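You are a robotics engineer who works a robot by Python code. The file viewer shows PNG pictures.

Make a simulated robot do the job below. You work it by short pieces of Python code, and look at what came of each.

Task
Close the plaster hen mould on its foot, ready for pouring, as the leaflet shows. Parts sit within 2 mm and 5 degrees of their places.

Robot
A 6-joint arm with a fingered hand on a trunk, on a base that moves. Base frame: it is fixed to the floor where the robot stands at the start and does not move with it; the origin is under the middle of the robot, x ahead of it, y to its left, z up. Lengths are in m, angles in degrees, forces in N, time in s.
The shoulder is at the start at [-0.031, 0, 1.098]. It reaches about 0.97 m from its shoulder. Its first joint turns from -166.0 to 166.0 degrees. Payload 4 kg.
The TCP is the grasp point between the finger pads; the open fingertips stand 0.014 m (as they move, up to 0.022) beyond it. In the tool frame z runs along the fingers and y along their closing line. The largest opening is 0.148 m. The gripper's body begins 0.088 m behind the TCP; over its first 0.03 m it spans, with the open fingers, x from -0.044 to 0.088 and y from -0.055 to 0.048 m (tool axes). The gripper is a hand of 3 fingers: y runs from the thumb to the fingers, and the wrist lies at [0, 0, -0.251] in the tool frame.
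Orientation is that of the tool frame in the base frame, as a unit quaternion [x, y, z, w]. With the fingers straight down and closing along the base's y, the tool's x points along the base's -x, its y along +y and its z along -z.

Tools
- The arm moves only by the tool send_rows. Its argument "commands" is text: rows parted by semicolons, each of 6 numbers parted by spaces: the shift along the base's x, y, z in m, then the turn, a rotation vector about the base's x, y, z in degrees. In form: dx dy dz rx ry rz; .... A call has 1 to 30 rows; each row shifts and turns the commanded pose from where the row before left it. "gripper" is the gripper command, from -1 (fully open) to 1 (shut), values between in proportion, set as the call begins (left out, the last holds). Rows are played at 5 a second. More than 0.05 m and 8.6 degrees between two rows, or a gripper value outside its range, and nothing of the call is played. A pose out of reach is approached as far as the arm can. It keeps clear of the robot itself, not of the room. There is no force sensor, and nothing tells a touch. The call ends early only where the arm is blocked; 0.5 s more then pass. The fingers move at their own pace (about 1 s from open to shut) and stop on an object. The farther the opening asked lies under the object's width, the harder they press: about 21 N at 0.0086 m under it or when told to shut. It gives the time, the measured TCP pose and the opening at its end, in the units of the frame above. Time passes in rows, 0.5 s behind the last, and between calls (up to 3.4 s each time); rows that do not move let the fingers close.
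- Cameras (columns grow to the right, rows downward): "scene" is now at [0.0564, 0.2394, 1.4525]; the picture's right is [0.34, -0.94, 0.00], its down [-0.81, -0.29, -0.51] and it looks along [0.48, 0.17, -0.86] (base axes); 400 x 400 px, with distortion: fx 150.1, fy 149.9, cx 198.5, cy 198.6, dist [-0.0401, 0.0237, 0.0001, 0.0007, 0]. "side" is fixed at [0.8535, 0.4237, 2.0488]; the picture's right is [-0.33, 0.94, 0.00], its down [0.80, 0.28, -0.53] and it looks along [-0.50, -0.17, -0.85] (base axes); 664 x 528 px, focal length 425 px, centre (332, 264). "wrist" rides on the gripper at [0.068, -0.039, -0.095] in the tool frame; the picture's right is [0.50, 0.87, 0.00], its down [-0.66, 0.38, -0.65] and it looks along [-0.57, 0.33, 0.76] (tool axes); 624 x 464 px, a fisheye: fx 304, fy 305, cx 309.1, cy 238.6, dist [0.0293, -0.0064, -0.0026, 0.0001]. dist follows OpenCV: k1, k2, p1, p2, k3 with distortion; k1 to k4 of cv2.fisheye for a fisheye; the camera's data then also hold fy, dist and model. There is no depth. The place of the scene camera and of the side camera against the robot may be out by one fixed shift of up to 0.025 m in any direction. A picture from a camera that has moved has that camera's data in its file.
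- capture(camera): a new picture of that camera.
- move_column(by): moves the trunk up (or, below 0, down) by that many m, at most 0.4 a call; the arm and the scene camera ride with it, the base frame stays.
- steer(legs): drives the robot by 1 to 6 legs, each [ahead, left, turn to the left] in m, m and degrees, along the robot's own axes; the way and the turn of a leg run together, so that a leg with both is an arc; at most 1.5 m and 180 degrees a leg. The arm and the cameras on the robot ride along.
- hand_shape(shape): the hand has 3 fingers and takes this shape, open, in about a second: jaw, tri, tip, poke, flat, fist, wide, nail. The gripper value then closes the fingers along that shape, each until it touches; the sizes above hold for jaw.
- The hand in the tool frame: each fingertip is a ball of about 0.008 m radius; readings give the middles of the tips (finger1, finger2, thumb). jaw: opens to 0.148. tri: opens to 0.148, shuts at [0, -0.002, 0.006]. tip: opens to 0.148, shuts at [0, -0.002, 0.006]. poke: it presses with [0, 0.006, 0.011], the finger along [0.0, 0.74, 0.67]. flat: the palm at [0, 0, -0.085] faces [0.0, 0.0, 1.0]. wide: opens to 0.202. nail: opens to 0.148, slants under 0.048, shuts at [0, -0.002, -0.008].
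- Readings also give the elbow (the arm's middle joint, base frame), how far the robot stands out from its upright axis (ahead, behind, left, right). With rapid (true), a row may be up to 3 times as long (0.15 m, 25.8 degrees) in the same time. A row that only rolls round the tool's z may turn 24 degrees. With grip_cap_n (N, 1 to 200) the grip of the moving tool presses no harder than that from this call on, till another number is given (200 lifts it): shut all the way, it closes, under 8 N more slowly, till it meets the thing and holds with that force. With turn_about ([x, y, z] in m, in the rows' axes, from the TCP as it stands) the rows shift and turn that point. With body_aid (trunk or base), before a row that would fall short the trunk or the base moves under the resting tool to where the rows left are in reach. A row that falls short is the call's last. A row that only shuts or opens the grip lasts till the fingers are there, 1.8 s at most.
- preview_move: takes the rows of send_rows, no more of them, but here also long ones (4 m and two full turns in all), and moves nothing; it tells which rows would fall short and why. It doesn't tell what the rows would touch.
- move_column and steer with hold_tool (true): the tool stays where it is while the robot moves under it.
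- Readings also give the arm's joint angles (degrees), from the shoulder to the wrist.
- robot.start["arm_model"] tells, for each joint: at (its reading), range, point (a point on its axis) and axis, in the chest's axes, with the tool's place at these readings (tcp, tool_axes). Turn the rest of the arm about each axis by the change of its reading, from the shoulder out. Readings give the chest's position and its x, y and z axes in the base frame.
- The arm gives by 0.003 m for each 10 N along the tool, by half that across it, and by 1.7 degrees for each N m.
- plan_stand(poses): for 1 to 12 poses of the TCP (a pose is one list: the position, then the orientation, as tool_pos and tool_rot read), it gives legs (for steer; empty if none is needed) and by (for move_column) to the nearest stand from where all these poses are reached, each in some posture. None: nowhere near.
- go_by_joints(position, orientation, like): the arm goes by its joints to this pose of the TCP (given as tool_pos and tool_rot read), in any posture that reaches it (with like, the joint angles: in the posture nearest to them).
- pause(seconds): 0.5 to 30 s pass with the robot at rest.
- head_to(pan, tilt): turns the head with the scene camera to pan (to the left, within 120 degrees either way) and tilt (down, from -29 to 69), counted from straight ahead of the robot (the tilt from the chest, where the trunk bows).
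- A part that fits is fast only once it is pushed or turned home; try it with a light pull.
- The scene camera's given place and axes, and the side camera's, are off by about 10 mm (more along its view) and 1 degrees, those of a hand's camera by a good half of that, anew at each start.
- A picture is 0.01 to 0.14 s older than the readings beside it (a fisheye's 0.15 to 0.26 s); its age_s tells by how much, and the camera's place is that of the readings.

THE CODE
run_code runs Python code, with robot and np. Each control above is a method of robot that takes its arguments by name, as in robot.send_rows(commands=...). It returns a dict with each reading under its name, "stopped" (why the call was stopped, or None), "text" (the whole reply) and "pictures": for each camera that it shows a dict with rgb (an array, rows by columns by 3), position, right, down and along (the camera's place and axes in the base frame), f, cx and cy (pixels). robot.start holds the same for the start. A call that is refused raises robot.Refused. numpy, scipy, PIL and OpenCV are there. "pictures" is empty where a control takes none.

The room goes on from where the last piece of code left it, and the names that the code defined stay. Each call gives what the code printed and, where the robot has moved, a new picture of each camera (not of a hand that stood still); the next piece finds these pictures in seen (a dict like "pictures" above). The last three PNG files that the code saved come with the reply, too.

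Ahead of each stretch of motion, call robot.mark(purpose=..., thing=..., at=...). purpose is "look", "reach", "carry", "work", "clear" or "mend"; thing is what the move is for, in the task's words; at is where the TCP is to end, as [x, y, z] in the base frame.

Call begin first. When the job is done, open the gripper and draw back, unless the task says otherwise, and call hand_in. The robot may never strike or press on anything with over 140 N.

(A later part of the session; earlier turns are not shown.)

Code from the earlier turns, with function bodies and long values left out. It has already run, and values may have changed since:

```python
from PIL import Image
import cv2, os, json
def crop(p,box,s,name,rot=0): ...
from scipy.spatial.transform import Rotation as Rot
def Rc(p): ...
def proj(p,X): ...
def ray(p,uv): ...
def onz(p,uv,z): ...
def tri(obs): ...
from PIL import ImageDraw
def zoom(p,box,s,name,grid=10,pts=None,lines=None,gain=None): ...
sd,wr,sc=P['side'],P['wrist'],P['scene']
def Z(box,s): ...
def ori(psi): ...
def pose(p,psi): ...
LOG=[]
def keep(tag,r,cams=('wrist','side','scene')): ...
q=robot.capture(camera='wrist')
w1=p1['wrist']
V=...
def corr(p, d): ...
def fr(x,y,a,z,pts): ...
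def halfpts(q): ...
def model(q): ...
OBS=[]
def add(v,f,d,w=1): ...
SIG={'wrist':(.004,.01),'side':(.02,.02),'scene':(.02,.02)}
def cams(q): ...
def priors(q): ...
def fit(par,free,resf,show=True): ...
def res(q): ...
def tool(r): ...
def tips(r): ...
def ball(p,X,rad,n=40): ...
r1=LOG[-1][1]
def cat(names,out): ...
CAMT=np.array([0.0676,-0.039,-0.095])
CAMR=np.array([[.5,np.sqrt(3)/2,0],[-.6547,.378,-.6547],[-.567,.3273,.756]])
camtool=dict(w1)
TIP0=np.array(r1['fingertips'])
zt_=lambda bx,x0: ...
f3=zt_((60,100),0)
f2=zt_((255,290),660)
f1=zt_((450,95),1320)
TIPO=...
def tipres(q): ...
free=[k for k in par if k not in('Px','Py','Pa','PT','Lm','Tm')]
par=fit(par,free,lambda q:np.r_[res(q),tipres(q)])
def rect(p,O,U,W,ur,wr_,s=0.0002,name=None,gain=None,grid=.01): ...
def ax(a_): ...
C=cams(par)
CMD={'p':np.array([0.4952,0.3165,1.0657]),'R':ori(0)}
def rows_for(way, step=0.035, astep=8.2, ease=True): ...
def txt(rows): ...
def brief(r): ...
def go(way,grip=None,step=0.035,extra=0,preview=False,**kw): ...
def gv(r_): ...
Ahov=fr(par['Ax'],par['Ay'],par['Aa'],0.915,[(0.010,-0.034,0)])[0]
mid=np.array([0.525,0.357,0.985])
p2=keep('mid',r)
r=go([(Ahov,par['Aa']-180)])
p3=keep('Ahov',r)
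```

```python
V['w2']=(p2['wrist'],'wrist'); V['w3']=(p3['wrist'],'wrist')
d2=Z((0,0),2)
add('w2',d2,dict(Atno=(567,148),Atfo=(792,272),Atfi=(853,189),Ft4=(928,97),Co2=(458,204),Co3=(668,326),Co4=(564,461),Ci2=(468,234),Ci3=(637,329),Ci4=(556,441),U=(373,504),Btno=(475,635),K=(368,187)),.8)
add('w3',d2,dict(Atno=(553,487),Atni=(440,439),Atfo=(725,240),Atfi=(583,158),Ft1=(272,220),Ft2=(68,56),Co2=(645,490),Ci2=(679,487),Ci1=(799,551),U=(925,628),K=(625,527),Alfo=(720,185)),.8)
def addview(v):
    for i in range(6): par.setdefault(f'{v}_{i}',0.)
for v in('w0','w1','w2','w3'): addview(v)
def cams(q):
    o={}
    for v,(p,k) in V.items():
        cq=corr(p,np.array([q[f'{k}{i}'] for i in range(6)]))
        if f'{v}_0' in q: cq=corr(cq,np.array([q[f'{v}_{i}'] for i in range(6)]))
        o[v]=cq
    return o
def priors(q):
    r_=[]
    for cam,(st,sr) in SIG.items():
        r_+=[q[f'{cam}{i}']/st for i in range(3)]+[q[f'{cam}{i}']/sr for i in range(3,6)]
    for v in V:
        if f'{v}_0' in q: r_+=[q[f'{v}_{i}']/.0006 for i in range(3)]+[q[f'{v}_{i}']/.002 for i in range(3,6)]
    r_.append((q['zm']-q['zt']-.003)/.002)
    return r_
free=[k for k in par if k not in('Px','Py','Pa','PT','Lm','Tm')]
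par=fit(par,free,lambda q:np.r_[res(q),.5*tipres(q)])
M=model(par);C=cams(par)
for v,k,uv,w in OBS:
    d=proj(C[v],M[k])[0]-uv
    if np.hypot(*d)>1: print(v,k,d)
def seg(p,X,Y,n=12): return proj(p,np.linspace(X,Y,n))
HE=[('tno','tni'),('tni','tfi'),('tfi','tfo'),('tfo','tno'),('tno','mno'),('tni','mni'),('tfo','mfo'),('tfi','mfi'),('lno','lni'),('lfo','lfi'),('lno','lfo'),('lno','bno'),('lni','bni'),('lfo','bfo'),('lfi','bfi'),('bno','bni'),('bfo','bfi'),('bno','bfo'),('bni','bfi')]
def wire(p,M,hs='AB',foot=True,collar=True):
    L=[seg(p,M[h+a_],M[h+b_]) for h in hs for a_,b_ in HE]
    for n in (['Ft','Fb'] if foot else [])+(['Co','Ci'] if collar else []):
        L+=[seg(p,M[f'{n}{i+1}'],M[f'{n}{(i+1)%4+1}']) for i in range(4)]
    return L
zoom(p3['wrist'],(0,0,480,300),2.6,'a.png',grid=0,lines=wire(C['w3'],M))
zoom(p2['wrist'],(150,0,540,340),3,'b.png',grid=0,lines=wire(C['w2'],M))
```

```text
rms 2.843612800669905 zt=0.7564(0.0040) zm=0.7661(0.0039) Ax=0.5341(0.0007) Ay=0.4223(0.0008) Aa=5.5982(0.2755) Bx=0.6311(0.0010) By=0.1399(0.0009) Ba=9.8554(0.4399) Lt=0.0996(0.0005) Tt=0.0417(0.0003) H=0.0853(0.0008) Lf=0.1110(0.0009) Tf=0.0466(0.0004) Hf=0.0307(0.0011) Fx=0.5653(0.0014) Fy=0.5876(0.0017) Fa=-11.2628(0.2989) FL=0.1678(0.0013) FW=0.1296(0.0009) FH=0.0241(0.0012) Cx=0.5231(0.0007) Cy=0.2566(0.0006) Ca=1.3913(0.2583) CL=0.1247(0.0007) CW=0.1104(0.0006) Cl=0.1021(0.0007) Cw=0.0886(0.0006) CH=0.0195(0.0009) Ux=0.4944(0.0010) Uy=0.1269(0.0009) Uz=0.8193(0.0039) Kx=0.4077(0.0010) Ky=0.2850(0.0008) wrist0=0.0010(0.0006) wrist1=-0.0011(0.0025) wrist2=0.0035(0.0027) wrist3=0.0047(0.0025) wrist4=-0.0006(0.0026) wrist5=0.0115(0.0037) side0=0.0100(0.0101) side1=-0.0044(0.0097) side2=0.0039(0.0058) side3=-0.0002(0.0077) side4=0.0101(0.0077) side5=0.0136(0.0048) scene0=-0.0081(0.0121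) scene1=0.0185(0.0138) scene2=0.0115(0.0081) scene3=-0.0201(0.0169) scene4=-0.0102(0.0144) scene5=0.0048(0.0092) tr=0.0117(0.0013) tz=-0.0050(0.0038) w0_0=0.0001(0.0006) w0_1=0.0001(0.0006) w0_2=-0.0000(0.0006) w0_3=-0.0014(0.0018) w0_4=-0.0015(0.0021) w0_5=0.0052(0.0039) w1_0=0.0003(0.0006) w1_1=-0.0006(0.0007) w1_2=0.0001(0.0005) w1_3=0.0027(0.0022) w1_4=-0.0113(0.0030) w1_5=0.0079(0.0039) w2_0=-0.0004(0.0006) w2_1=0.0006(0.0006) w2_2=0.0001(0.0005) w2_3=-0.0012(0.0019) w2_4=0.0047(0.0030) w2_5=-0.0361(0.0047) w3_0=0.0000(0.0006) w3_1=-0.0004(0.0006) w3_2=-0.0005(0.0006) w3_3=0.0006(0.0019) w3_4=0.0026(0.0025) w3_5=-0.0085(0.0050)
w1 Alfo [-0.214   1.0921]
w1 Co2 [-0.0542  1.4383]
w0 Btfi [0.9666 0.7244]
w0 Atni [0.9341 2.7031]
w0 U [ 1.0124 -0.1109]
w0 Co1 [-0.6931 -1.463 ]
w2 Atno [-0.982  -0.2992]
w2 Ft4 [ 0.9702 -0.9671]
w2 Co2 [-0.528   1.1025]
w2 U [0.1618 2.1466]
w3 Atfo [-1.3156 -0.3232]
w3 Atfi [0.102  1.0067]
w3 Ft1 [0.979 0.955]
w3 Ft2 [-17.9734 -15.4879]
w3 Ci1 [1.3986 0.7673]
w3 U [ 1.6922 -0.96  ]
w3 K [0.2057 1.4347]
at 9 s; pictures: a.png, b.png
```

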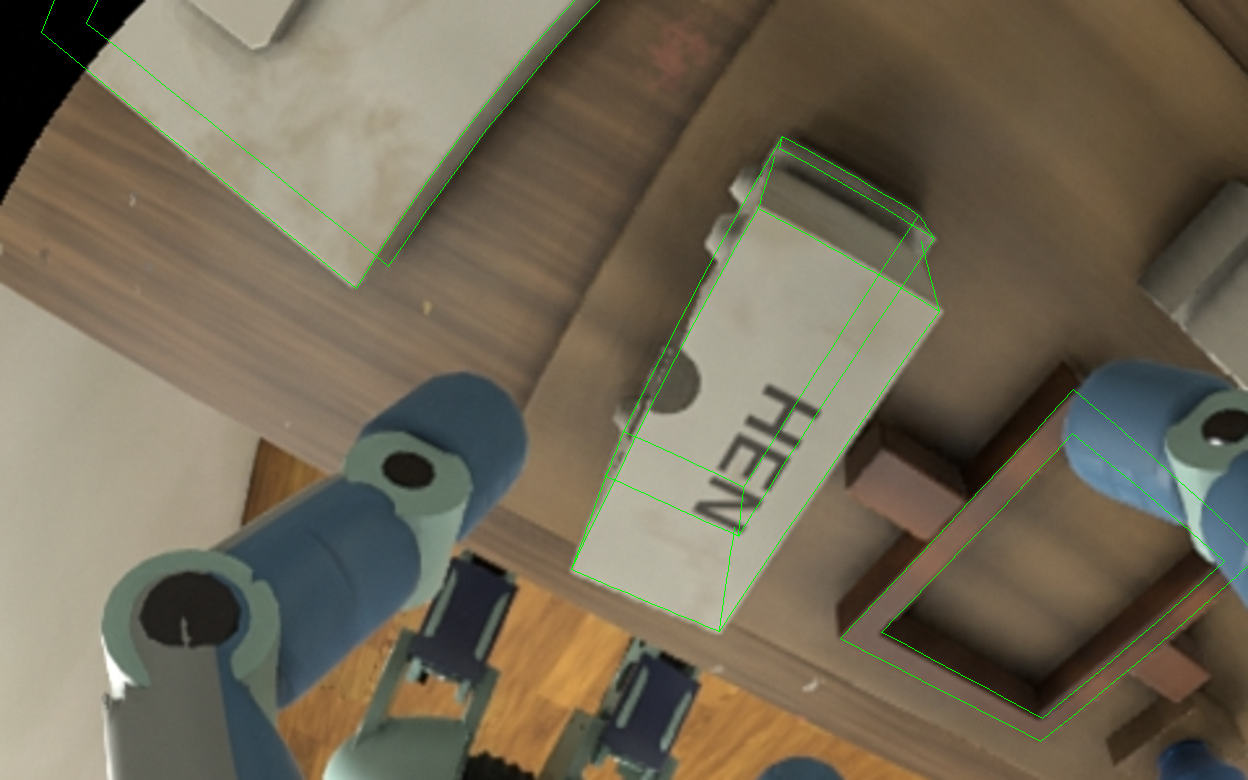

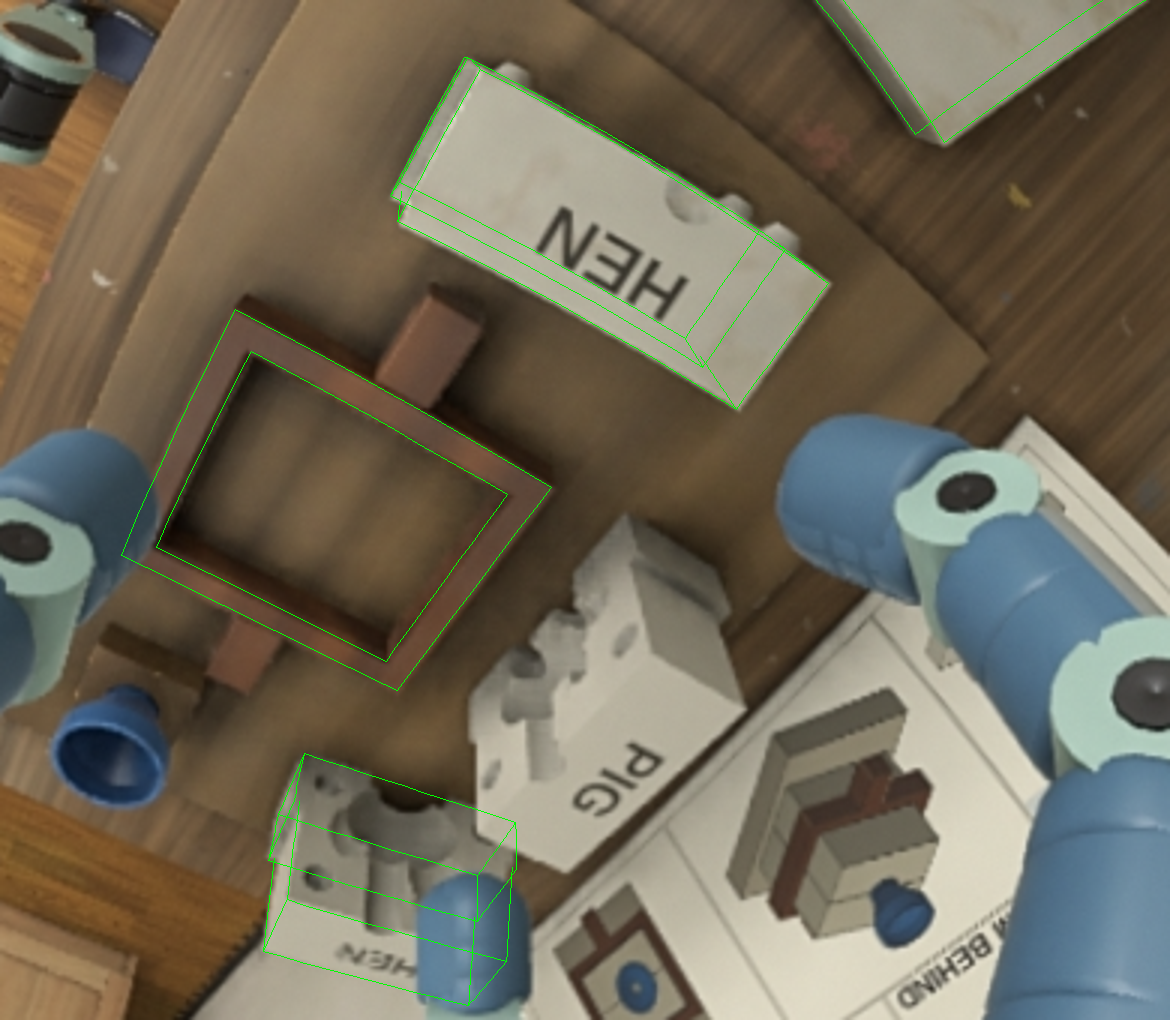

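```python
print(q['pictures']['wrist']['age_s'],q['pictures']['wrist']['position'],np.abs(q['pictures']['wrist']['rgb'].astype(int)-w1['rgb']).mean())
w3b=robot.capture(camera='wrist'); print({k:v for k,v in w3b.items() if k!='pictures'}); w3b=w3b['pictures']['wrist']
print(w3b['position'],p3['wrist']['position'],np.abs(w3b['rgb'].astype(int)-p3['wrist']['rgb']).mean(),np.abs(w3b['rgb'].astype(int)-seen['wrist']['rgb']).mean(),Rc(w3b)-Rc(p3['wrist']))
V['w3']=(w3b,'wrist'); V['w1']=(q['pictures']['wrist'],'wrist')
OBS=[o for o in OBS if not(o[0]=='w3' and o[1]=='Ft2')]
LOOSE={'w2':(.003,.03)}
def priors(q):
    r_=[]
    for cam,(st,sr) in SIG.items():
        r_+=[q[f'{cam}{i}']/st for i in range(3)]+[q[f'{cam}{i}']/sr for i in range(3,6)]
    for v in V:
        if f'{v}_0' in q:
            st,sr=LOOSE.get(v,(.0005,.0015))
            r_+=[q[f'{v}_{i}']/st for i in range(3)]+[q[f'{v}_{i}']/sr for i in range(3,6)]
    r_.append((q['zm']-q['zt']-.003)/.002)
    return r_
from scipy.ndimage import map_coordinates, gaussian_filter
_G={}
def lin(p):
    k=id(p['rgb'])
    if k not in _G: _G[k]=(p['rgb'],np.stack([gaussian_filter(p['rgb'][...,i].astype(float),.5) for i in range(3)]))
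    return _G[k][1]
def find_edge(p,X,Y,ts,rng=2.5,thr=4):
    G=lin(p); out=[]
    for t_ in ts:
        A_=X+(Y-X)*t_; u0,u1=proj(p,[A_,A_+(Y-X)*1e-3]); d=(u1-u0)/np.linalg.norm(u1-u0); n=np.array([-d[1],d[0]])
        if not(5<u0[0]<G.shape[2]-5 and 5<u0[1]<G.shape[1]-5): continue
        s_=np.arange(-rng-1,rng+1.01,.1); prof=0
        for al in(-1,0,1):
            Q=u0+al*d+np.outer(s_,n); prof=prof+np.array([map_coordinates(g,[Q[:,1],Q[:,0]],order=1) for g in G])/3
        gr=np.linalg.norm(prof[:,10:]-prof[:,:-10],axis=0)/np.sqrt(3); sm=s_[5:-5]
        gr=gaussian_filter(gr,3); i=np.argmax(gr)
        if gr[i]>thr and 3<i<len(gr)-4: out.append((t_,u0+sm[i]*n,n))
    return out
EDG=[]
def rng_(a_=.08,b_=.92,n=8): return np.linspace(a_,b_,n)
ESPEC={
'w1':[('Atno','Atni'),('Atni','Atfi',0.05,.48),('Atni','Atfi',.72,.95),('Atfi','Atfo'),('Atfo','Atno'),('Ft1','Ft2'),('Ft2','Ft3'),('Ft3','Ft4'),('Ft4','Ft1'),('Btno','Btni'),('Co3','Co4'),('Co2','Co3',.05,.35),('Co2','Co3',.65,.95),('Co4','Co1',.05,.35),('Co4','Co1',.65,.95),('Ci1','Ci2'),('Ci2','Ci3')],
'w0':[('Btno','Btni'),('Btfo','Btno'),('Btni','Btfi',.05,.3),('Atfo','Atno'),('Atfo','Atfi'),('Atno','Atni')],
'w2':[('Atfi','Atfo'),('Atfo','Atno'),('Atni','Atfi',.2,.45),('Ft4','Ft3',.03,.5),('Co3','Co4'),('Ci2','Ci3'),('Co2','Co3',.05,.35),('Co2','Co3',.65,.95),('Ci1','Ci2',.3,.9)],
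'w3':[('Atno','Atni'),('Atfo','Atno'),('Atfi','Atfo'),('Ft1','Ft2',.03,.75),('Ft1','Ft4',.05,.7),('Ci1','Ci2'),('Co1','Co2'),('Ci2','Ci3',.05,.6),('Ci1','Ci4',.05,.6)],
'sd':[('Ft1','Ft2'),('Ft2','Ft3'),('Ft3','Ft4'),('Ft4','Ft1'),('Atno','Atni'),('Btno','Btni'),('Btfo','Btno'),('Atni','Atfi',0.05,.45)]}
def edges(par,spec,rng=2.5):
    M=model(par);C=cams(par);E=[]
    for v,L in spec.items():
        for e_ in L:
            f_=find_edge(C[v],M[e_[0]],M[e_[1]],rng_(*e_[2:]),rng)
            if len(f_)>=3: E.append((v,e_[0],e_[1],np.array([x[0] for x in f_]),np.array([x[1] for x in f_]),np.array([x[2] for x in f_])))
    return E
def eres(q,E,sig=.45,split=False):
    M=model(q);C=cams(q);o=[]
    for v,k1,k2,ts,uv,n in E:
        o.append(((proj(C[v],M[k1]+np.outer(ts,M[k2]-M[k1]))-uv)*n).sum(1)/sig)
    return o if split else np.concatenate(o)
par=fit(par,free,lambda q:np.r_[res(q),.5*tipres(q)],show=False)
for it in range(2):
    E=edges(par,ESPEC)
    par=fit(par,free,lambda q:np.r_[.5*res(q)[:2*len(OBS)],priors(q),eres(q,E),.5*tipres(q)],show=it==1)
for e_,r_ in zip(E,eres(par,E,1,True)): 
    if abs(r_.mean())>.3 or r_.std()>.4: print(e_[:3],len(r_),round(r_.mean(),2),round(r_.std(),2))
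```

```text
0.234 [0.4282 0.2773 1.1607] 16.66529780982906
{'stopped': None, 'text': 'taken', 'taken': ''}
[0.6133 0.4396 1.0101] [0.6133 0.4396 1.0101] 1.3083013281019746 0.9116747715885647 [[0. 0. 0.]
 [0. 0. 0.]
 [0. 0. 0.]]
rms 0.8842233358840992 zt=0.7571(0.0044) zm=0.7648(0.0043) Ax=0.5356(0.0006) Ay=0.4213(0.0008) Aa=5.7771(0.2388) Bx=0.6329(0.0010) By=0.1377(0.0007) Ba=9.5827(0.3677) Lt=0.1008(0.0005) Tt=0.0424(0.0002) H=0.0862(0.0012) Lf=0.1110(0.0012) Tf=0.0469(0.0007) Hf=0.0310(0.0019) Fx=0.5677(0.0011) Fy=0.5874(0.0015) Fa=-11.1585(0.2274) FL=0.1712(0.0009) FW=0.1315(0.0006) FH=0.0228(0.0015) Cx=0.5250(0.0007) Cy=0.2553(0.0006) Ca=1.3622(0.2242) CL=0.1274(0.0008) CW=0.1107(0.0004) Cl=0.1056(0.0007) Cw=0.0884(0.0004) CH=0.0206(0.0013) Ux=0.4957(0.0011) Uy=0.1253(0.0012) Uz=0.8186(0.0044) Kx=0.4099(0.0011) Ky=0.2838(0.0011) wrist0=0.0008(0.0006) wrist1=-0.0033(0.0028) wrist2=0.0030(0.0030) wrist3=0.0002(0.0023) wrist4=-0.0052(0.0025) wrist5=0.0174(0.0028) side0=-0.0059(0.0091) side1=-0.0128(0.0102) side2=0.0038(0.0058) side3=-0.0075(0.0083) side4=0.0208(0.0071) side5=0.0107(0.0038) scene0=-0.0080(0.0132) scene1=0.0210(0.0152) scene2=0.0080(0.0120) scene3=-0.0165(0.0182) scene4=-0.0080(0.0154) scene5=0.0034(0.0130) tr=0.0139(0.0015) tz=-0.0068(0.0042) w0_0=-0.0001(0.0005) w0_1=0.0001(0.0005) w0_2=0.0000(0.0005) w0_3=-0.0007(0.0014) w0_4=-0.0006(0.0015) w0_5=0.0011(0.0015) w1_0=-0.0001(0.0005) w1_1=-0.0006(0.0006) w1_2=0.0001(0.0004) w1_3=0.0004(0.0014) w1_4=-0.0103(0.0029) w1_5=0.0018(0.0017) w2_0=-0.0022(0.0015) w2_1=0.0021(0.0011) w2_2=0.0014(0.0008) w2_3=-0.0042(0.0037) w2_4=0.0172(0.0053) w2_5=-0.0368(0.0030) w3_0=-0.0001(0.0005) w3_1=-0.0000(0.0005) w3_2=-0.0005(0.0006) w3_3=0.0004(0.0014) w3_4=0.0182(0.0036) w3_5=-0.0112(0.0029)
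('w1', 'Atno', 'Atni') 7 -0.09 0.66
('w1', 'Ci2', 'Ci3') 8 0.53 0.15
('w2', 'Ci2', 'Ci3') 8 0.09 0.67
('w3', 'Ci2', 'Ci3') 7 -0.39 0.55
('w3', 'Ci1', 'Ci4') 8 0.57 0.21
at 9 s; pictures: none, as the robot has not moved
```

```python
def gray(p): return cv2.cvtColor(p['rgb'],cv2.COLOR_RGB2GRAY)
def flow(pa,pb):
    ga,gb=cv2.equalizeHist(gray(pa)),cv2.equalizeHist(gray(pb))
    f0=cv2.goodFeaturesToTrack(ga,200,.02,10); f1,st,er=cv2.calcOpticalFlowPyrLK(ga,gb,f0,None)
    d=(f1-f0)[st[:,0]==1,0]; return np.percentile(d,[10,50,90],axis=0)
print(flow(w1,V['w1'][0]),w1['rgb'].mean(),V['w1'][0]['rgb'].mean())
print(flow(p3['wrist'],w3b))
print([ (k,V[k][0]['age_s']) for k in V])
for v in('w0','w1','w2','w3'):
    cq=corr(V[v][0],np.array([par[f'wrist{i}'] for i in range(6)]))
    for e_ in E:
        if e_[0]==v and e_[1][0] in 'AF':
            X=onz(cq,e_[4],model(par)[e_[1]][2]); d=np.linalg.svd(X-X.mean(0))[2][0]
            print(v,e_[1:3],round((np.degrees(np.arctan2(d[1],d[0]))+45)%90-45,2),X.mean(0))
for tag,rr,pp in LOG:
    t,R=tool(rr); print(tag,R.inv().apply(pp['wrist']['position']-t),np.round((Rot.from_matrix(Rc(pp['wrist']).T)*Rot.from_matrix(CAMR.T).inv()*R.inv()).as_rotvec(degrees=True),2),rr['robot x, y, heading'],rr['chest position'],rr['chest axes'][0])
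cat_=np.hstack([w1['rgb'],V['w1'][0]['rgb']]); Image.fromarray(cat_).save('a.png')
```

```text
[[-0.0096 -0.0078]
 [-0.0006 -0.0002]
 [ 0.0068  0.01  ]] 134.97857491526673 118.32218330938697
[[-0.0105 -0.0112]
 [-0.0006  0.0003]
 [ 0.0109  0.0105]]
[('w0', 0.229), ('sd', 0.063), ('s0', 0.027), ('w1', 0.234), ('s1', 0.032), ('w2', 0.23), ('w3', 0.242)]
w0 ('Atfo', 'Atno') 5.76 [0.5388 0.3786 0.851 ]
w0 ('Atfo', 'Atfi') 5.51 [0.5868 0.4048 0.851 ]
w0 ('Atno', 'Atni') 5.41 [0.4872 0.3868 0.851 ]
w1 ('Atno', 'Atni') 8.64 [0.4866 0.3962 0.851 ]
w1 ('Atni', 'Atfi') 6.22 [0.5106 0.422  0.851 ]
w1 ('Atni', 'Atfi') 5.79 [0.5679 0.4283 0.851 ]
w1 ('Atfi', 'Atfo') 6.15 [0.5865 0.4089 0.851 ]
w1 ('Atfo', 'Atno') 6.05 [0.5379 0.3821 0.851 ]
w1 ('Ft1', 'Ft2') -10.67 [0.5    0.6052 0.7799]
w1 ('Ft2', 'Ft3') -11.09 [0.5813 0.6775 0.7799]
w1 ('Ft3', 'Ft4') -10.65 [0.63   0.5802 0.7799]
w1 ('Ft4', 'Ft1') -10.88 [0.5491 0.5082 0.7799]
w2 ('Atfi', 'Atfo') 3.48 [0.5896 0.4066 0.851 ]
w2 ('Atfo', 'Atno') 3.62 [0.5404 0.3824 0.851 ]
w2 ('Atni', 'Atfi') 4.07 [0.5202 0.4236 0.851 ]
w2 ('Ft4', 'Ft3') -13.52 [0.6325 0.5365 0.7799]
w3 ('Atno', 'Atni') 4.5 [0.4858 0.3982 0.851 ]
w3 ('Atfo', 'Atno') 4.58 [0.5381 0.3812 0.851 ]
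w3 ('Atfi', 'Atfo') 4.74 [0.5866 0.4064 0.851 ]
w3 ('Ft1', 'Ft2') -12.41 [0.5012 0.5854 0.7799]
w3 ('Ft1', 'Ft4') -12.21 [0.5352 0.5091 0.7799]
start [ 0.0675 -0.0407 -0.0939] [-0.09  0.01  0.02] [-0.0021, -0.0021, 0.0] [-0.0608, 0.0002, 1.1033] [0.988, 0.0, -0.1541]
stand [ 0.0652 -0.04   -0.0951] [0.01 0.01 0.06] [0.1085, 0.3271, -0.4] [0.0497, 0.3299, 1.1026] [0.988, -0.0045, -0.1543]
mid [ 0.0678 -0.0382 -0.0956] [ 0.18 -0.1  -0.07] [0.1085, 0.3268, -0.4] [0.049, 0.3289, 1.1024] [0.988, -0.0045, -0.1543]
Ahov [ 0.0686 -0.0386 -0.0951] [ 0.05 -0.07 -0.16] [0.1085, 0.3268, -0.4] [0.0487, 0.3288, 1.1024] [0.988, -0.0044, -0.1541]
at 9 s; pictures: a.png
```

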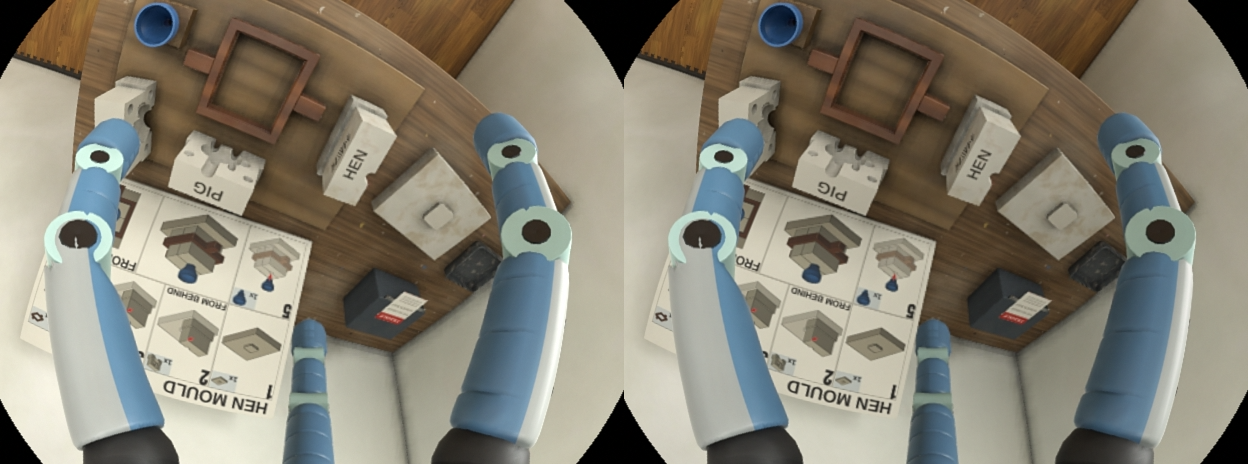

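```python
r=robot.pause(seconds=0.5); brief(r)
w3c=robot.capture(camera='wrist')['pictures']['wrist']
print(flow(w3b,w3c),w3c['position'],w3b['position'],Rc(w3c)-Rc(w3b))
```

```text
t 9.1 pos [0.5484 0.3938 0.915 ] err [-2.4 -1.2  0. ] rot err [-0.24  0.22 -0.22] gap 0.0915 stopped None 
 joints [-8.6, 21.3, 0.0, 109.2, -2.3, 40.9, 93.9] tips [[0.0471, 0.0276, 0.0065], [-0.0469, 0.0273, 0.0058], [-0.0001, -0.0545, 0.006]]
[[-0.3778 -3.3295]
 [ 2.0754  0.0189]
 [ 5.7522  2.8165]] [0.6129 0.4398 1.0098] [0.6133 0.4396 1.0101] [[ 0.0023  0.0017  0.0001]
 [ 0.001  -0.0019 -0.0004]
 [ 0.0015 -0.0013 -0.0004]]
at 9 s; pictures: scene, wrist, side
```

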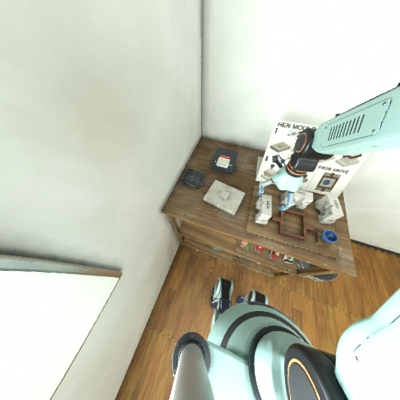

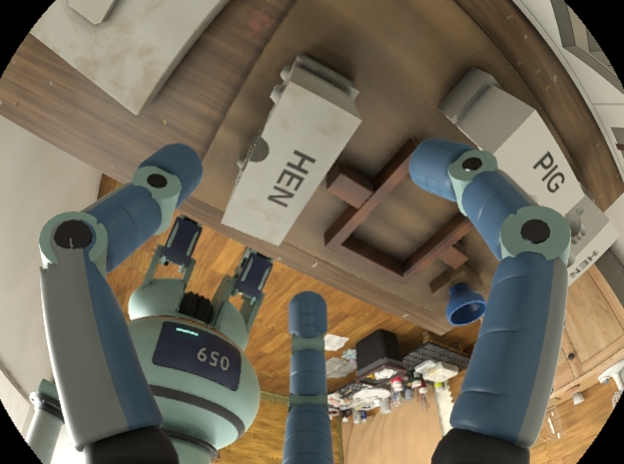

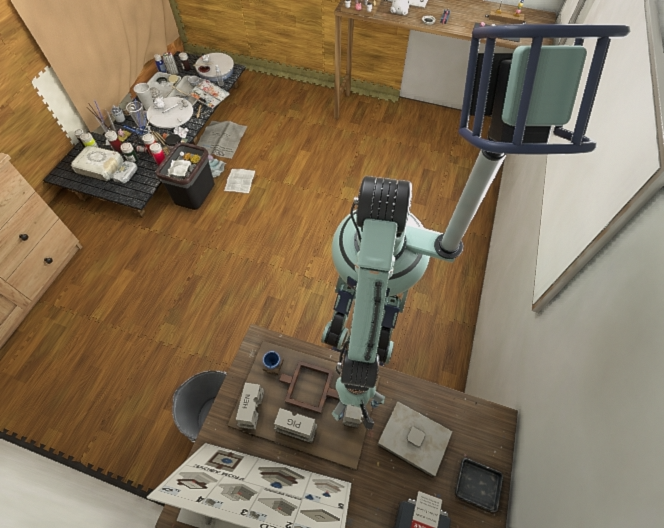

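```python
V['w4']=(w3c,'wrist'); addview('w4'); LOG.append(('Ahov2',{k:v for k,v in r.items() if k!='pictures'},{'wrist':w3c}))
LOOSE.update(w3=(.003,.03),w1=(.0015,.005))
ESPEC['w4']=ESPEC['w3']
for i in range(6): par[f'w4_{i}']=0.
free=[k for k in par if k not in('Px','Py','Pa','PT','Lm','Tm')]
E=edges(par,{k:v for k,v in ESPEC.items() if k!='w4'})+edges(par,{'w4':ESPEC['w4'][:5]},4)
par=fit(par,free,lambda q:np.r_[.5*res(q)[:2*len(OBS)],priors(q),eres(q,E),.5*tipres(q)],show=False)
for it in range(2):
    E=edges(par,ESPEC)
    par=fit(par,free,lambda q:np.r_[.5*res(q)[:2*len(OBS)],priors(q),eres(q,E),.5*tipres(q)],show=it==1)
for e_,r_ in zip(E,eres(par,E,1,True)): 
    if abs(r_.mean())>.3 or r_.std()>.4: print(e_[:3],len(r_),round(r_.mean(),2),round(r_.std(),2))
M=model(par);C=cams(par)
rect(C['w4'],(par['Ax'],par['Ay'],par['zm']+par['H']),ax(par['Aa']),ax(par['Aa']+90),(-.065,.065),(-.06,.02),s=.00012,name='a.png')
L=[ball(C['w4'],X,.008) for X in tips(r)]+[ball(C['w4'],X,.0105) for X in tips(r)]
zoom(w3c,(100,100,520,380),3,'b.png',grid=0,lines=L+wire(C['w4'],M,'A'))
```

```text
rms 0.6214560389660044 zt=0.7594(0.0043) zm=0.7665(0.0042) Ax=0.5332(0.0008) Ay=0.4213(0.0008) Aa=6.1480(0.2200) Bx=0.6314(0.0009) By=0.1392(0.0007) Ba=9.8040(0.3708) Lt=0.1005(0.0005) Tt=0.0422(0.0002) H=0.0860(0.0012) Lf=0.1104(0.0012) Tf=0.0465(0.0007) Hf=0.0310(0.0019) Fx=0.5641(0.0013) Fy=0.5866(0.0015) Fa=-10.8152(0.2117) FL=0.1704(0.0009) FW=0.1308(0.0006) FH=0.0232(0.0015) Cx=0.5235(0.0007) Cy=0.2561(0.0006) Ca=1.6685(0.2218) CL=0.1269(0.0008) CW=0.1102(0.0005) Cl=0.1051(0.0008) Cw=0.0874(0.0004) CH=0.0206(0.0013) Ux=0.4951(0.0011) Uy=0.1263(0.0011) Uz=0.8200(0.0043) Kx=0.4089(0.0011) Ky=0.2838(0.0011) wrist0=0.0008(0.0006) wrist1=-0.0023(0.0027) wrist2=0.0033(0.0029) wrist3=-0.0006(0.0023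) wrist4=-0.0008(0.0023) wrist5=0.0162(0.0029) side0=-0.0015(0.0090) side1=-0.0133(0.0102) side2=0.0079(0.0060) side3=-0.0072(0.0084) side4=0.0168(0.0069) side5=0.0064(0.0038) scene0=-0.0082(0.0132) scene1=0.0213(0.0152) scene2=0.0080(0.0119) scene3=-0.0169(0.0183) scene4=-0.0085(0.0155) scene5=0.0013(0.0130) tr=0.0127(0.0015) tz=-0.0061(0.0040) w0_0=-0.0000(0.0005) w0_1=-0.0000(0.0005) w0_2=0.0002(0.0005) w0_3=0.0002(0.0013) w0_4=-0.0010(0.0016) w0_5=-0.0004(0.0013) w1_0=0.0004(0.0011) w1_1=-0.0028(0.0014) w1_2=-0.0012(0.0008) w1_3=-0.0006(0.0031) w1_4=-0.0110(0.0030) w1_5=-0.0003(0.0020) w2_0=-0.0040(0.0017) w2_1=0.0008(0.0012) w2_2=0.0002(0.0009) w2_3=-0.0032(0.0037) w2_4=0.0158(0.0052) w2_5=-0.0391(0.0032) w3_0=-0.0020(0.0006) w3_1=0.0009(0.0006) w3_2=0.0000(0.0006) w3_3=-0.0001(0.0022) w3_4=0.0178(0.0025) w3_5=-0.0168(0.0017) w4_0=0.0001(0.0005) w4_1=-0.0001(0.0005) w4_2=-0.0003(0.0005) w4_3=-0.0001(0.0014) w4_4=0.0017(0.0019) w4_5=0.0006(0.0014)
('w1', 'Atno', 'Atni') 7 -0.1 0.65
('w1', 'Ci2', 'Ci3') 8 0.79 0.17
('w2', 'Ci2', 'Ci3') 8 0.29 0.68
('w3', 'Ci2', 'Ci3') 7 -0.28 0.56
('w4', 'Ci2', 'Ci3') 7 -0.43 0.55
('w4', 'Ci1', 'Ci4') 8 0.32 0.1
at 9 s; pictures: a.png, b.png
```

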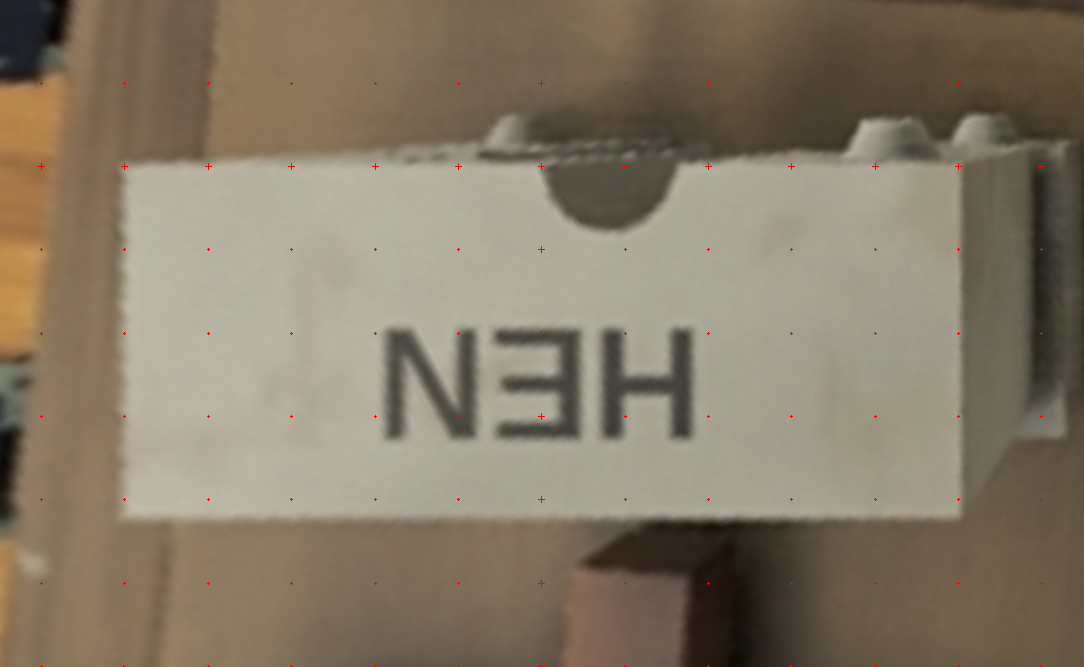

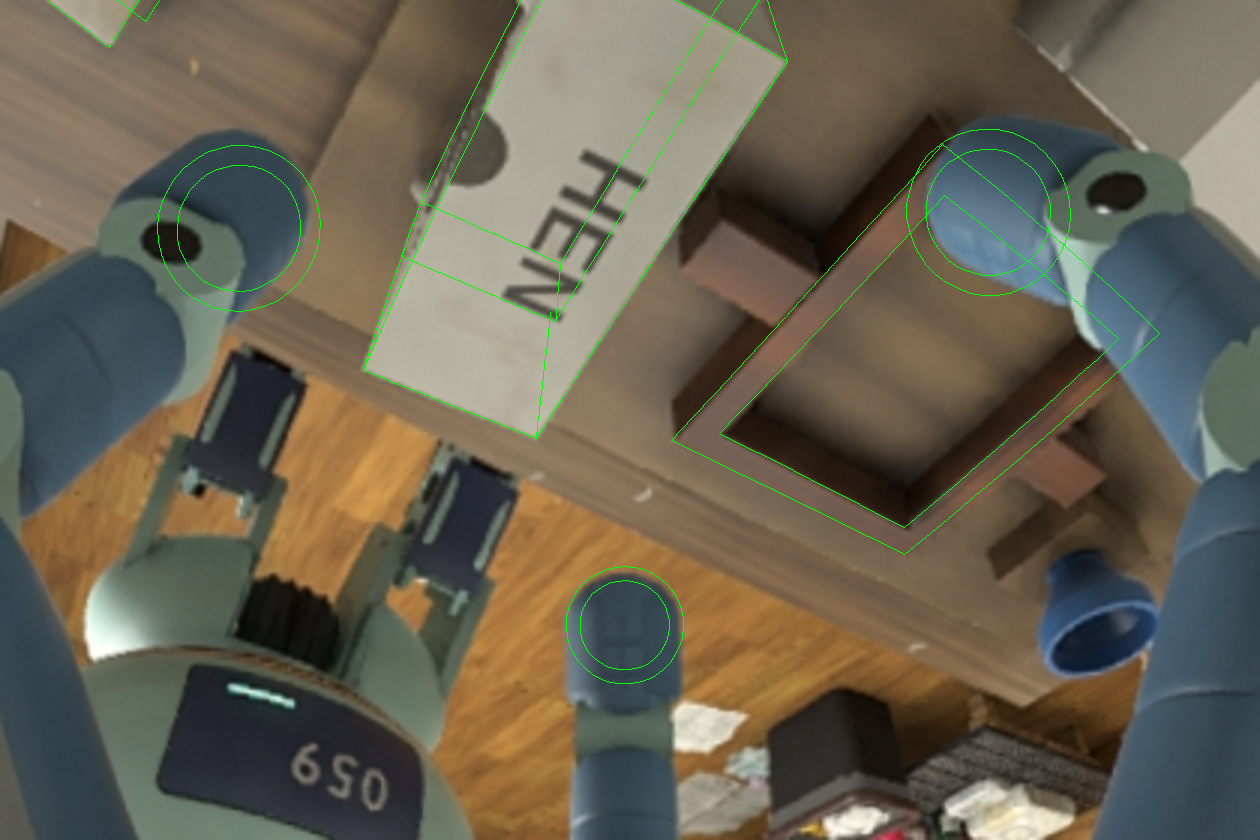

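```python
def toolcam(p):
    R=Rot.from_matrix(Rc(p).T)*Rot.from_matrix(CAMR.T).inv()
    return p['position']-R.apply(CAMT),R
def snap(tag,r,v=None,cams_=('wrist','side','scene')):
    pics=keep(tag,r,cams_); t,R=toolcam(pics['wrist'])
    print('cam-derived tcp',t,'err',np.round((t-CMD['p'])*1000,1),np.round((R*CMD['R'].inv()).as_rotvec(degrees=True),2))
    if v: V[v]=(pics['wrist'],'wrist'); addview(v)
    return pics
print(toolcam(w3c)[0]-CMD['p'])
CMD['p']=CMD['p']+np.array([-0.002,-0.001,0])
GA=fr(par['Ax'],par['Ay'],par['Aa'],0.8440,[(0.0082,-0.0326,0)])[0]; print(GA)
robot.mark(purpose='reach',thing='first hen half',at=GA.tolist())
r=go([(GA+[0,0,.03],par['Aa']-180+.2,.021),(GA,par['Aa']-180+.2,.012)],extra=2)
p5=snap('Apre',r,'w5')
C=cams(par)
L=[ball(C['w5'],X,.008) for X in tips(r)]
zoom(p5['wrist'],(60,0,560,400),2.4,'a.png',grid=0,lines=L+wire(C['w5'],M,'A'))
```

```text
[-0.0014 -0.0012  0.0001]
[0.5448 0.3897 0.844 ]
t 10.5 pos [0.5453 0.3891 0.8447] err [ 0.5 -0.6  0.7] rot err [-0.12  0.11 -0.16] gap 0.0915 stopped None 
 joints [-7.9, 29.0, 0.0, 111.1, -2.7, 31.3, 93.8] tips [[0.0471, 0.0276, 0.0065], [-0.0469, 0.0273, 0.0058], [-0.0001, -0.0545, 0.006]]
cam-derived tcp [0.5452 0.3892 0.8438] err [ 0.4 -0.6 -0.2] [-0.17  0.06 -0.35]
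at 11 s; pictures: scene, wrist, side, a.png
```

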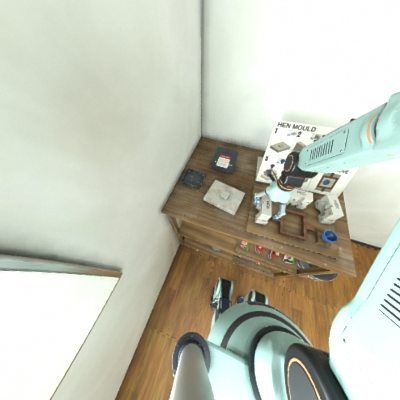

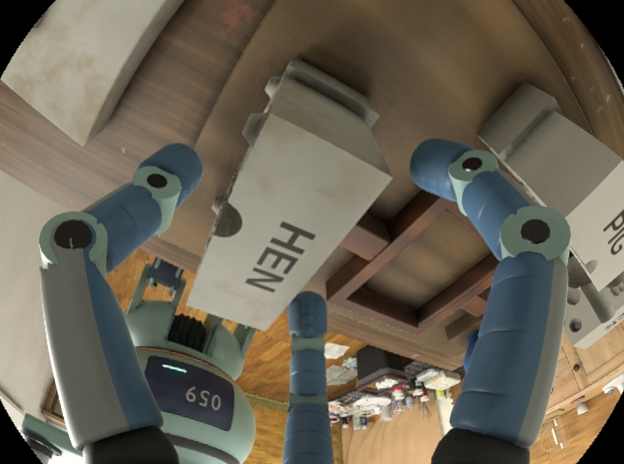

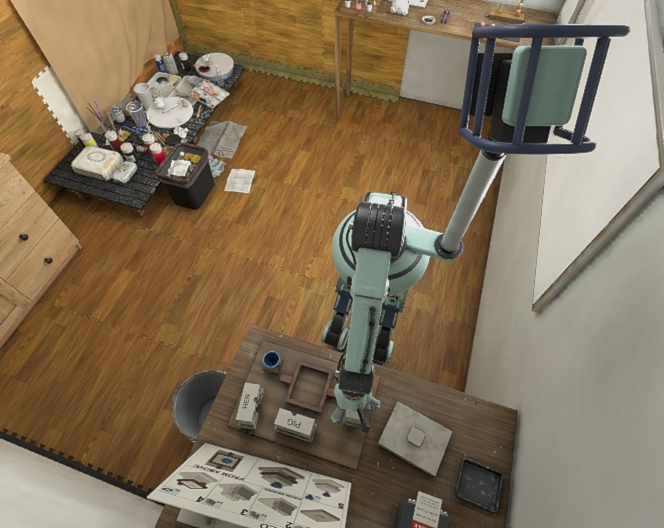

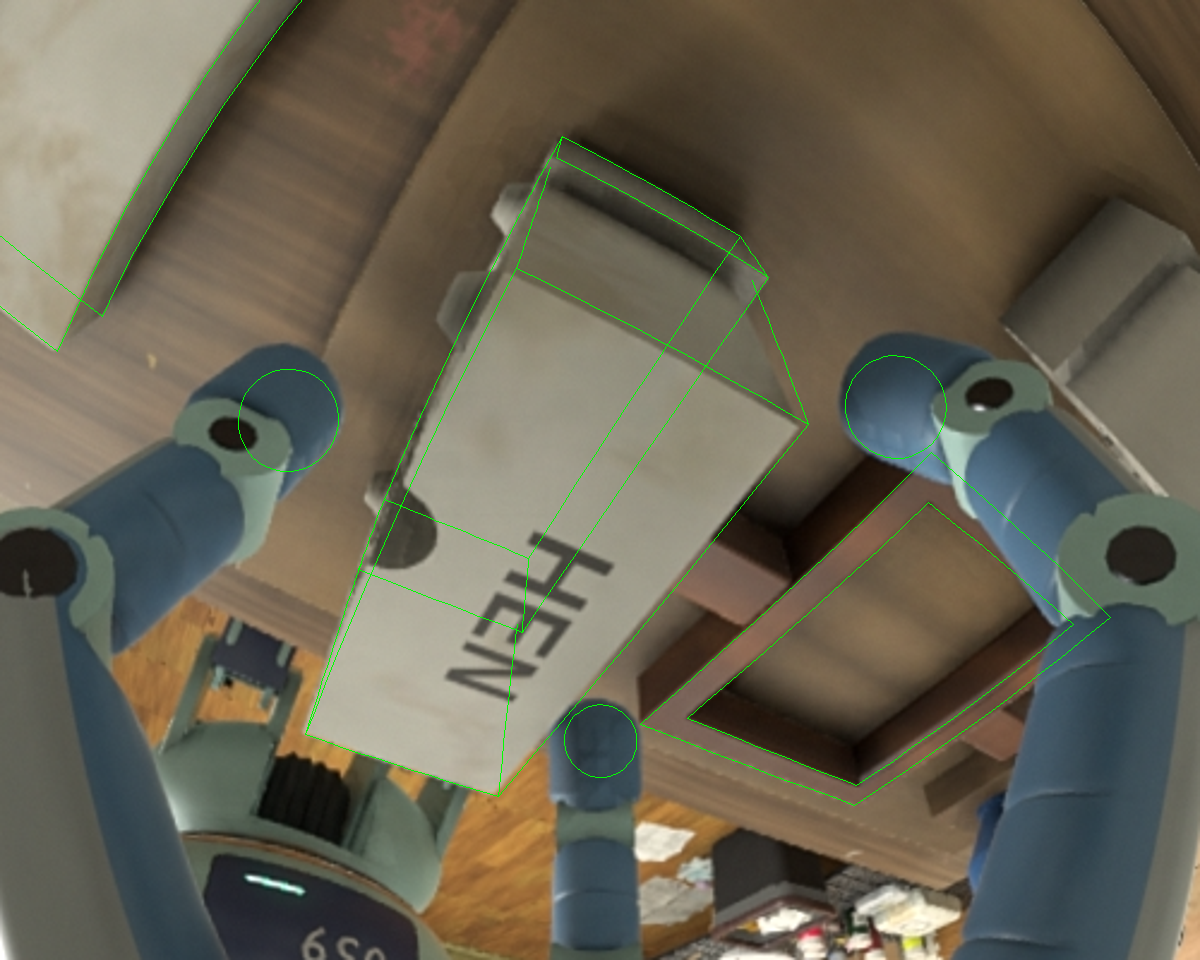

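```python
ESPEC['w5']=[('Atno','Atni'),('Atfo','Atno',.05,.65),('Atfi','Atfo'),('Ft1','Ft2',.03,.35),('Ft1','Ft4',.05,.6),('Ci1','Ci2'),('Co1','Co2'),('Ci2','Ci3',.05,.6),('Ci1','Ci4',.05,.6)]
# pad-side outline points with the 8 mm ball
zb=Z((100,100),3)
TIP4=np.array(r['fingertips'])
PAD=[(TIP4[2],zb(305,222)),(TIP4[2],zb(297,255)),(TIP4[0],zb(926,205)),(TIP4[0],zb(935,243)),(TIP4[1],zb(625,573))]
def padres(q):
    cq=corr(camtool,np.array([q[f'wrist{i}'] for i in range(6)])); o=[]
    for X,uv in PAD:
        d=ray(cq,uv)[0]; w=X-cq['position']; o.append((np.linalg.norm(w-d*(w@d))-.0085)/.0007)
    return np.array(o)
free=[k for k in par if k not in('Px','Py','Pa','PT','Lm','Tm')]
for it in range(3):
    E=edges(par,ESPEC,3.5 if it==0 else 2.5)
    par=fit(par,free,lambda q:np.r_[.5*res(q)[:2*len(OBS)],priors(q),eres(q,E),.5*tipres(q),padres(q)],show=it==2)
print(padres(par))
robot.mark(purpose='reach',thing='first hen half',at=GA.tolist())
r=go([],grip=1,extra=1)
p6=snap('Agrip',r,'w6')
C=cams(par);M=model(par)
L=[ball(C['w6'],X,.008) for X in tips(r)]
zoom(p6['wrist'],(60,0,560,400),2.4,'a.png',grid=0,lines=L+wire(C['w6'],M,'A'))
```

```text
rms 0.6403307418446713 zt=0.7596(0.0017) zm=0.7666(0.0015) Ax=0.5331(0.0006) Ay=0.4215(0.0005) Aa=6.1480(0.1905) Bx=0.6313(0.0008) By=0.1392(0.0006) Ba=9.7953(0.3608) Lt=0.1007(0.0003) Tt=0.0423(0.0002) H=0.0862(0.0012) Lf=0.1105(0.0011) Tf=0.0465(0.0007) Hf=0.0310(0.0019) Fx=0.5641(0.0010) Fy=0.5870(0.0010) Fa=-10.8273(0.1864) FL=0.1706(0.0008) FW=0.1309(0.0005) FH=0.0232(0.0014) Cx=0.5237(0.0006) Cy=0.2562(0.0005) Ca=1.6490(0.1974) CL=0.1263(0.0005) CW=0.1101(0.0004) Cl=0.1060(0.0005) Cw=0.0869(0.0003) CH=0.0207(0.0013) Ux=0.4948(0.0010) Uy=0.1263(0.0011) Uz=0.8202(0.0018) Kx=0.4086(0.0010) Ky=0.2840(0.0010) wrist0=0.0012(0.0004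) wrist1=-0.0026(0.0007) wrist2=0.0026(0.0009) wrist3=-0.0023(0.0018) wrist4=-0.0008(0.0021) wrist5=0.0162(0.0025) side0=-0.0018(0.0089) side1=-0.0144(0.0100) side2=0.0068(0.0047) side3=-0.0076(0.0084) side4=0.0171(0.0068) side5=0.0064(0.0035) scene0=-0.0083(0.0132) scene1=0.0214(0.0152) scene2=0.0073(0.0117) scene3=-0.0167(0.0182) scene4=-0.0087(0.0156) scene5=0.0014(0.0130) tr=0.0135(0.0013) tz=-0.0074(0.0023) w0_0=-0.0001(0.0005) w0_1=-0.0002(0.0005) w0_2=0.0002(0.0005) w0_3=0.0009(0.0014) w0_4=-0.0016(0.0017) w0_5=-0.0005(0.0013) w1_0=0.0002(0.0010) w1_1=-0.0026(0.0012) w1_2=-0.0010(0.0007) w1_3=0.0005(0.0029) w1_4=-0.0108(0.0027) w1_5=-0.0000(0.0018) w2_0=-0.0042(0.0016) w2_1=0.0012(0.0010) w2_2=0.0003(0.0008) w2_3=-0.0015(0.0035) w2_4=0.0147(0.0049) w2_5=-0.0394(0.0030) w3_0=-0.0023(0.0005) w3_1=0.0012(0.0005) w3_2=0.0004(0.0004) w3_3=0.0011(0.0019) w3_4=0.0165(0.0019) w3_5=-0.0171(0.0013) w4_0=-0.0002(0.0004) w4_1=0.0001(0.0004) w4_2=0.0000(0.0004) w4_3=0.0004(0.0012) w4_4=0.0004(0.0013) w4_5=0.0002(0.0011) w5_0=0.0002(0.0004) w5_1=-0.0001(0.0004) w5_2=-0.0006(0.0004) w5_3=-0.0015(0.0013) w5_4=0.0013(0.0014) w5_5=0.0007(0.0011)
[-0.576  -0.3338  0.1532  0.3239  0.1725]
t 13.6 pos [0.5471 0.3903 0.843 ] err [ 2.3  0.6 -1. ] rot err [ 0.    0.   -0.16] gap 0.0398 stopped None 
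 joints [-8.0, 29.0, 0.0, 111.0, -2.6, 31.3, 93.8] tips [[0.0107, 0.012, -0.0003], [-0.0066, 0.0134, 0.0003], [0.0004, -0.0313, 0.0054]]
cam-derived tcp [0.547  0.391  0.8436] err [ 2.2  1.3 -0.4] [-0.07 -0.02 -0.24]
at 14 s; pictures: scene, wrist, side, a.png
```

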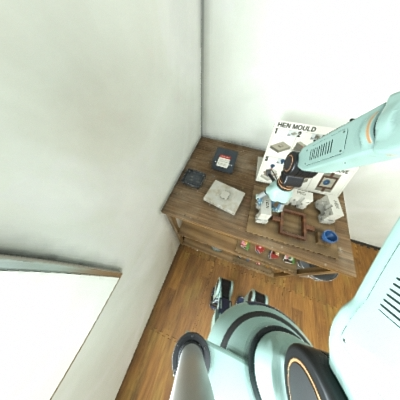

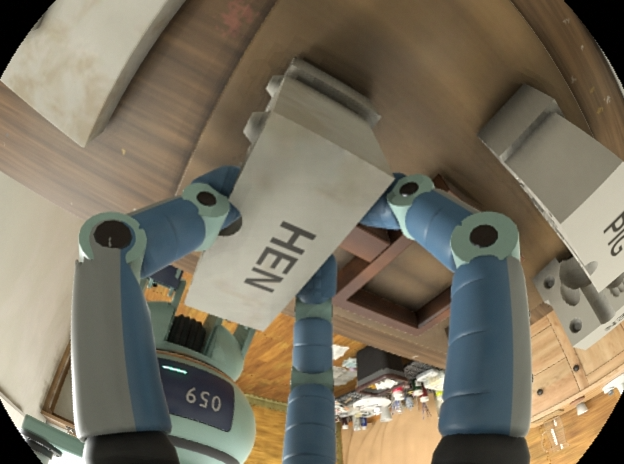

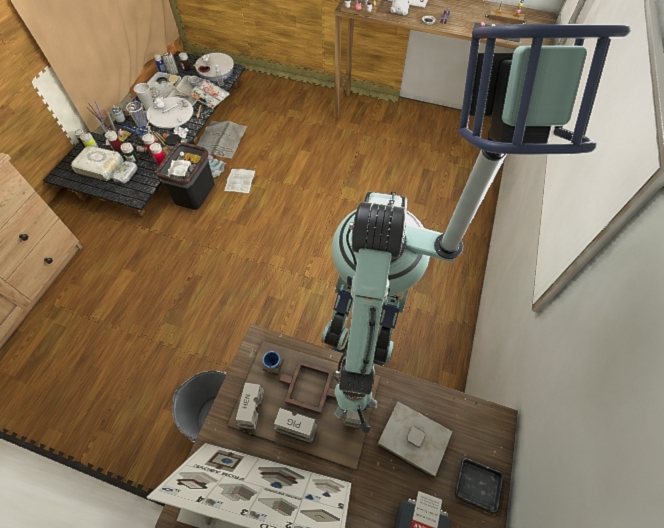

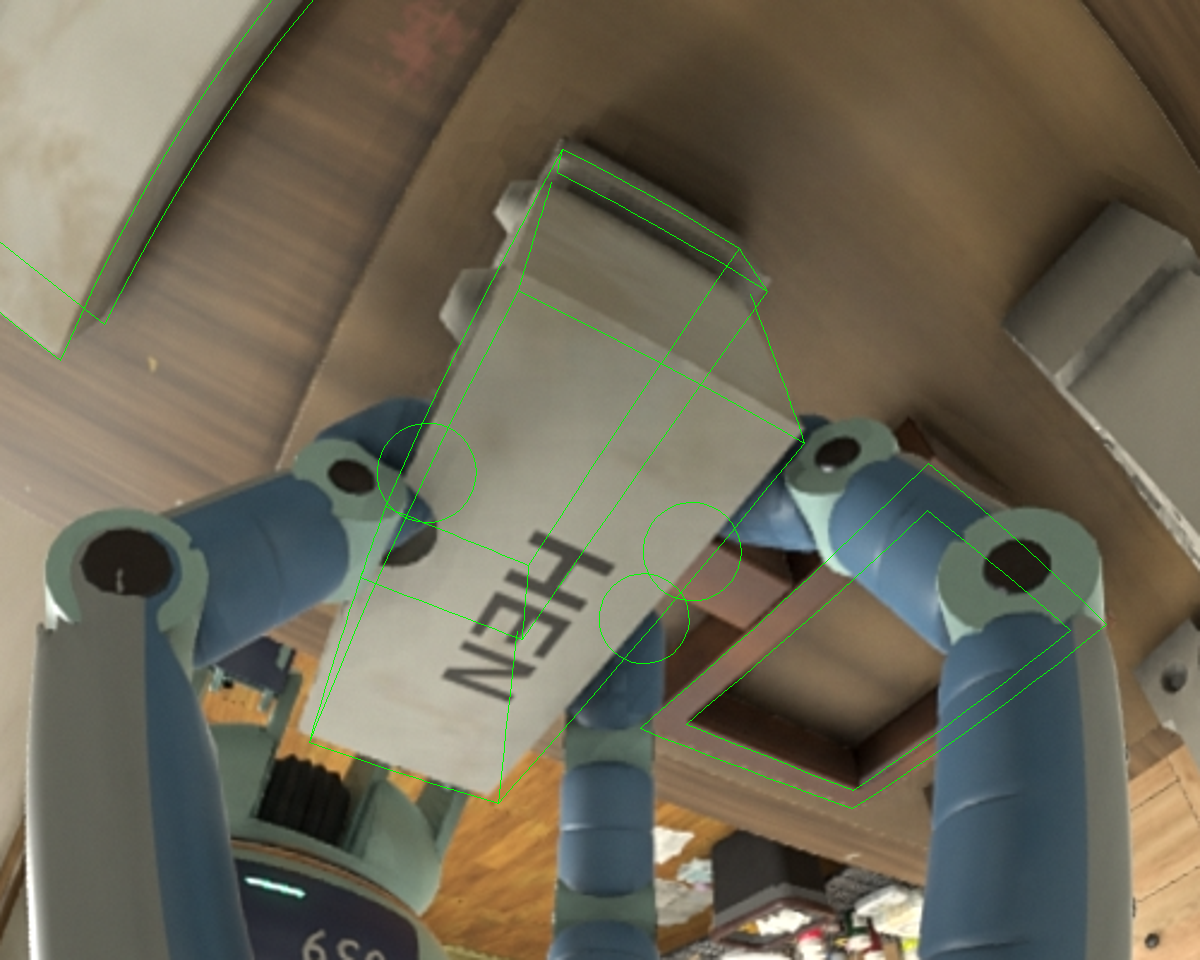

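```python
print(flow(p5['wrist'],p6['wrist']))
print('label',onz(C['sd'],[(417,491),(441,499)],0.83),'tray',onz(C['sd'],[(464,458),(502,473),(455,495)],0.775))
def onfoot(q,u,v,z): return fr(q['Fx'],q['Fy'],q['Fa'],z,[(u,v,0)])[0]
PA=onfoot(par,-0.0082,0.0326,0.8602)
robot.mark(purpose='carry',thing='first hen half',at=PA.tolist())
r=go([(GA+[0,0,.01],CMD['R'],.01),(GA+[0,0,.05],CMD['R'],.02)],extra=1)
p7=snap('Alift',r,'w7')
Image.fromarray(np.hstack([p6['wrist']['rgb'][20:380,130:480],p7['wrist']['rgb'][20:380,130:480]])).resize((1750,900),Image.BICUBIC).save('a.png')
zoom(p7['scene'],(225,150,325,240),9,'b.png',grid=0,gain=(60,255))
```

```text
[[-11.0822  -6.6645]
 [ -0.0267   0.6076]
 [ 12.907    9.8738]]
label [[0.7003 0.6132 0.83  ]
 [0.6987 0.6746 0.83  ]] tray [[0.5741 0.7283 0.775 ]
 [0.5789 0.8326 0.775 ]
 [0.6715 0.7198 0.775 ]]
t 14.9 pos [0.5462 0.3892 0.8942] err [ 1.4 -0.5  0.2] rot err [-0.23 -0.01 -0.16] gap 0.0375 stopped None 
 joints [-8.0, 23.1, 0.0, 110.5, -2.5, 37.7, 93.6] tips [[0.0118, 0.0098, 0.0017], [-0.0071, 0.0107, 0.0017], [-0.0001, -0.033, 0.0067]]
cam-derived tcp [0.5469 0.3882 0.8947] err [ 2.1 -1.6  0.7] [-0.3  -0.04 -0.28]
at 15 s; pictures: scene, wrist, side, a.png, b.png
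```

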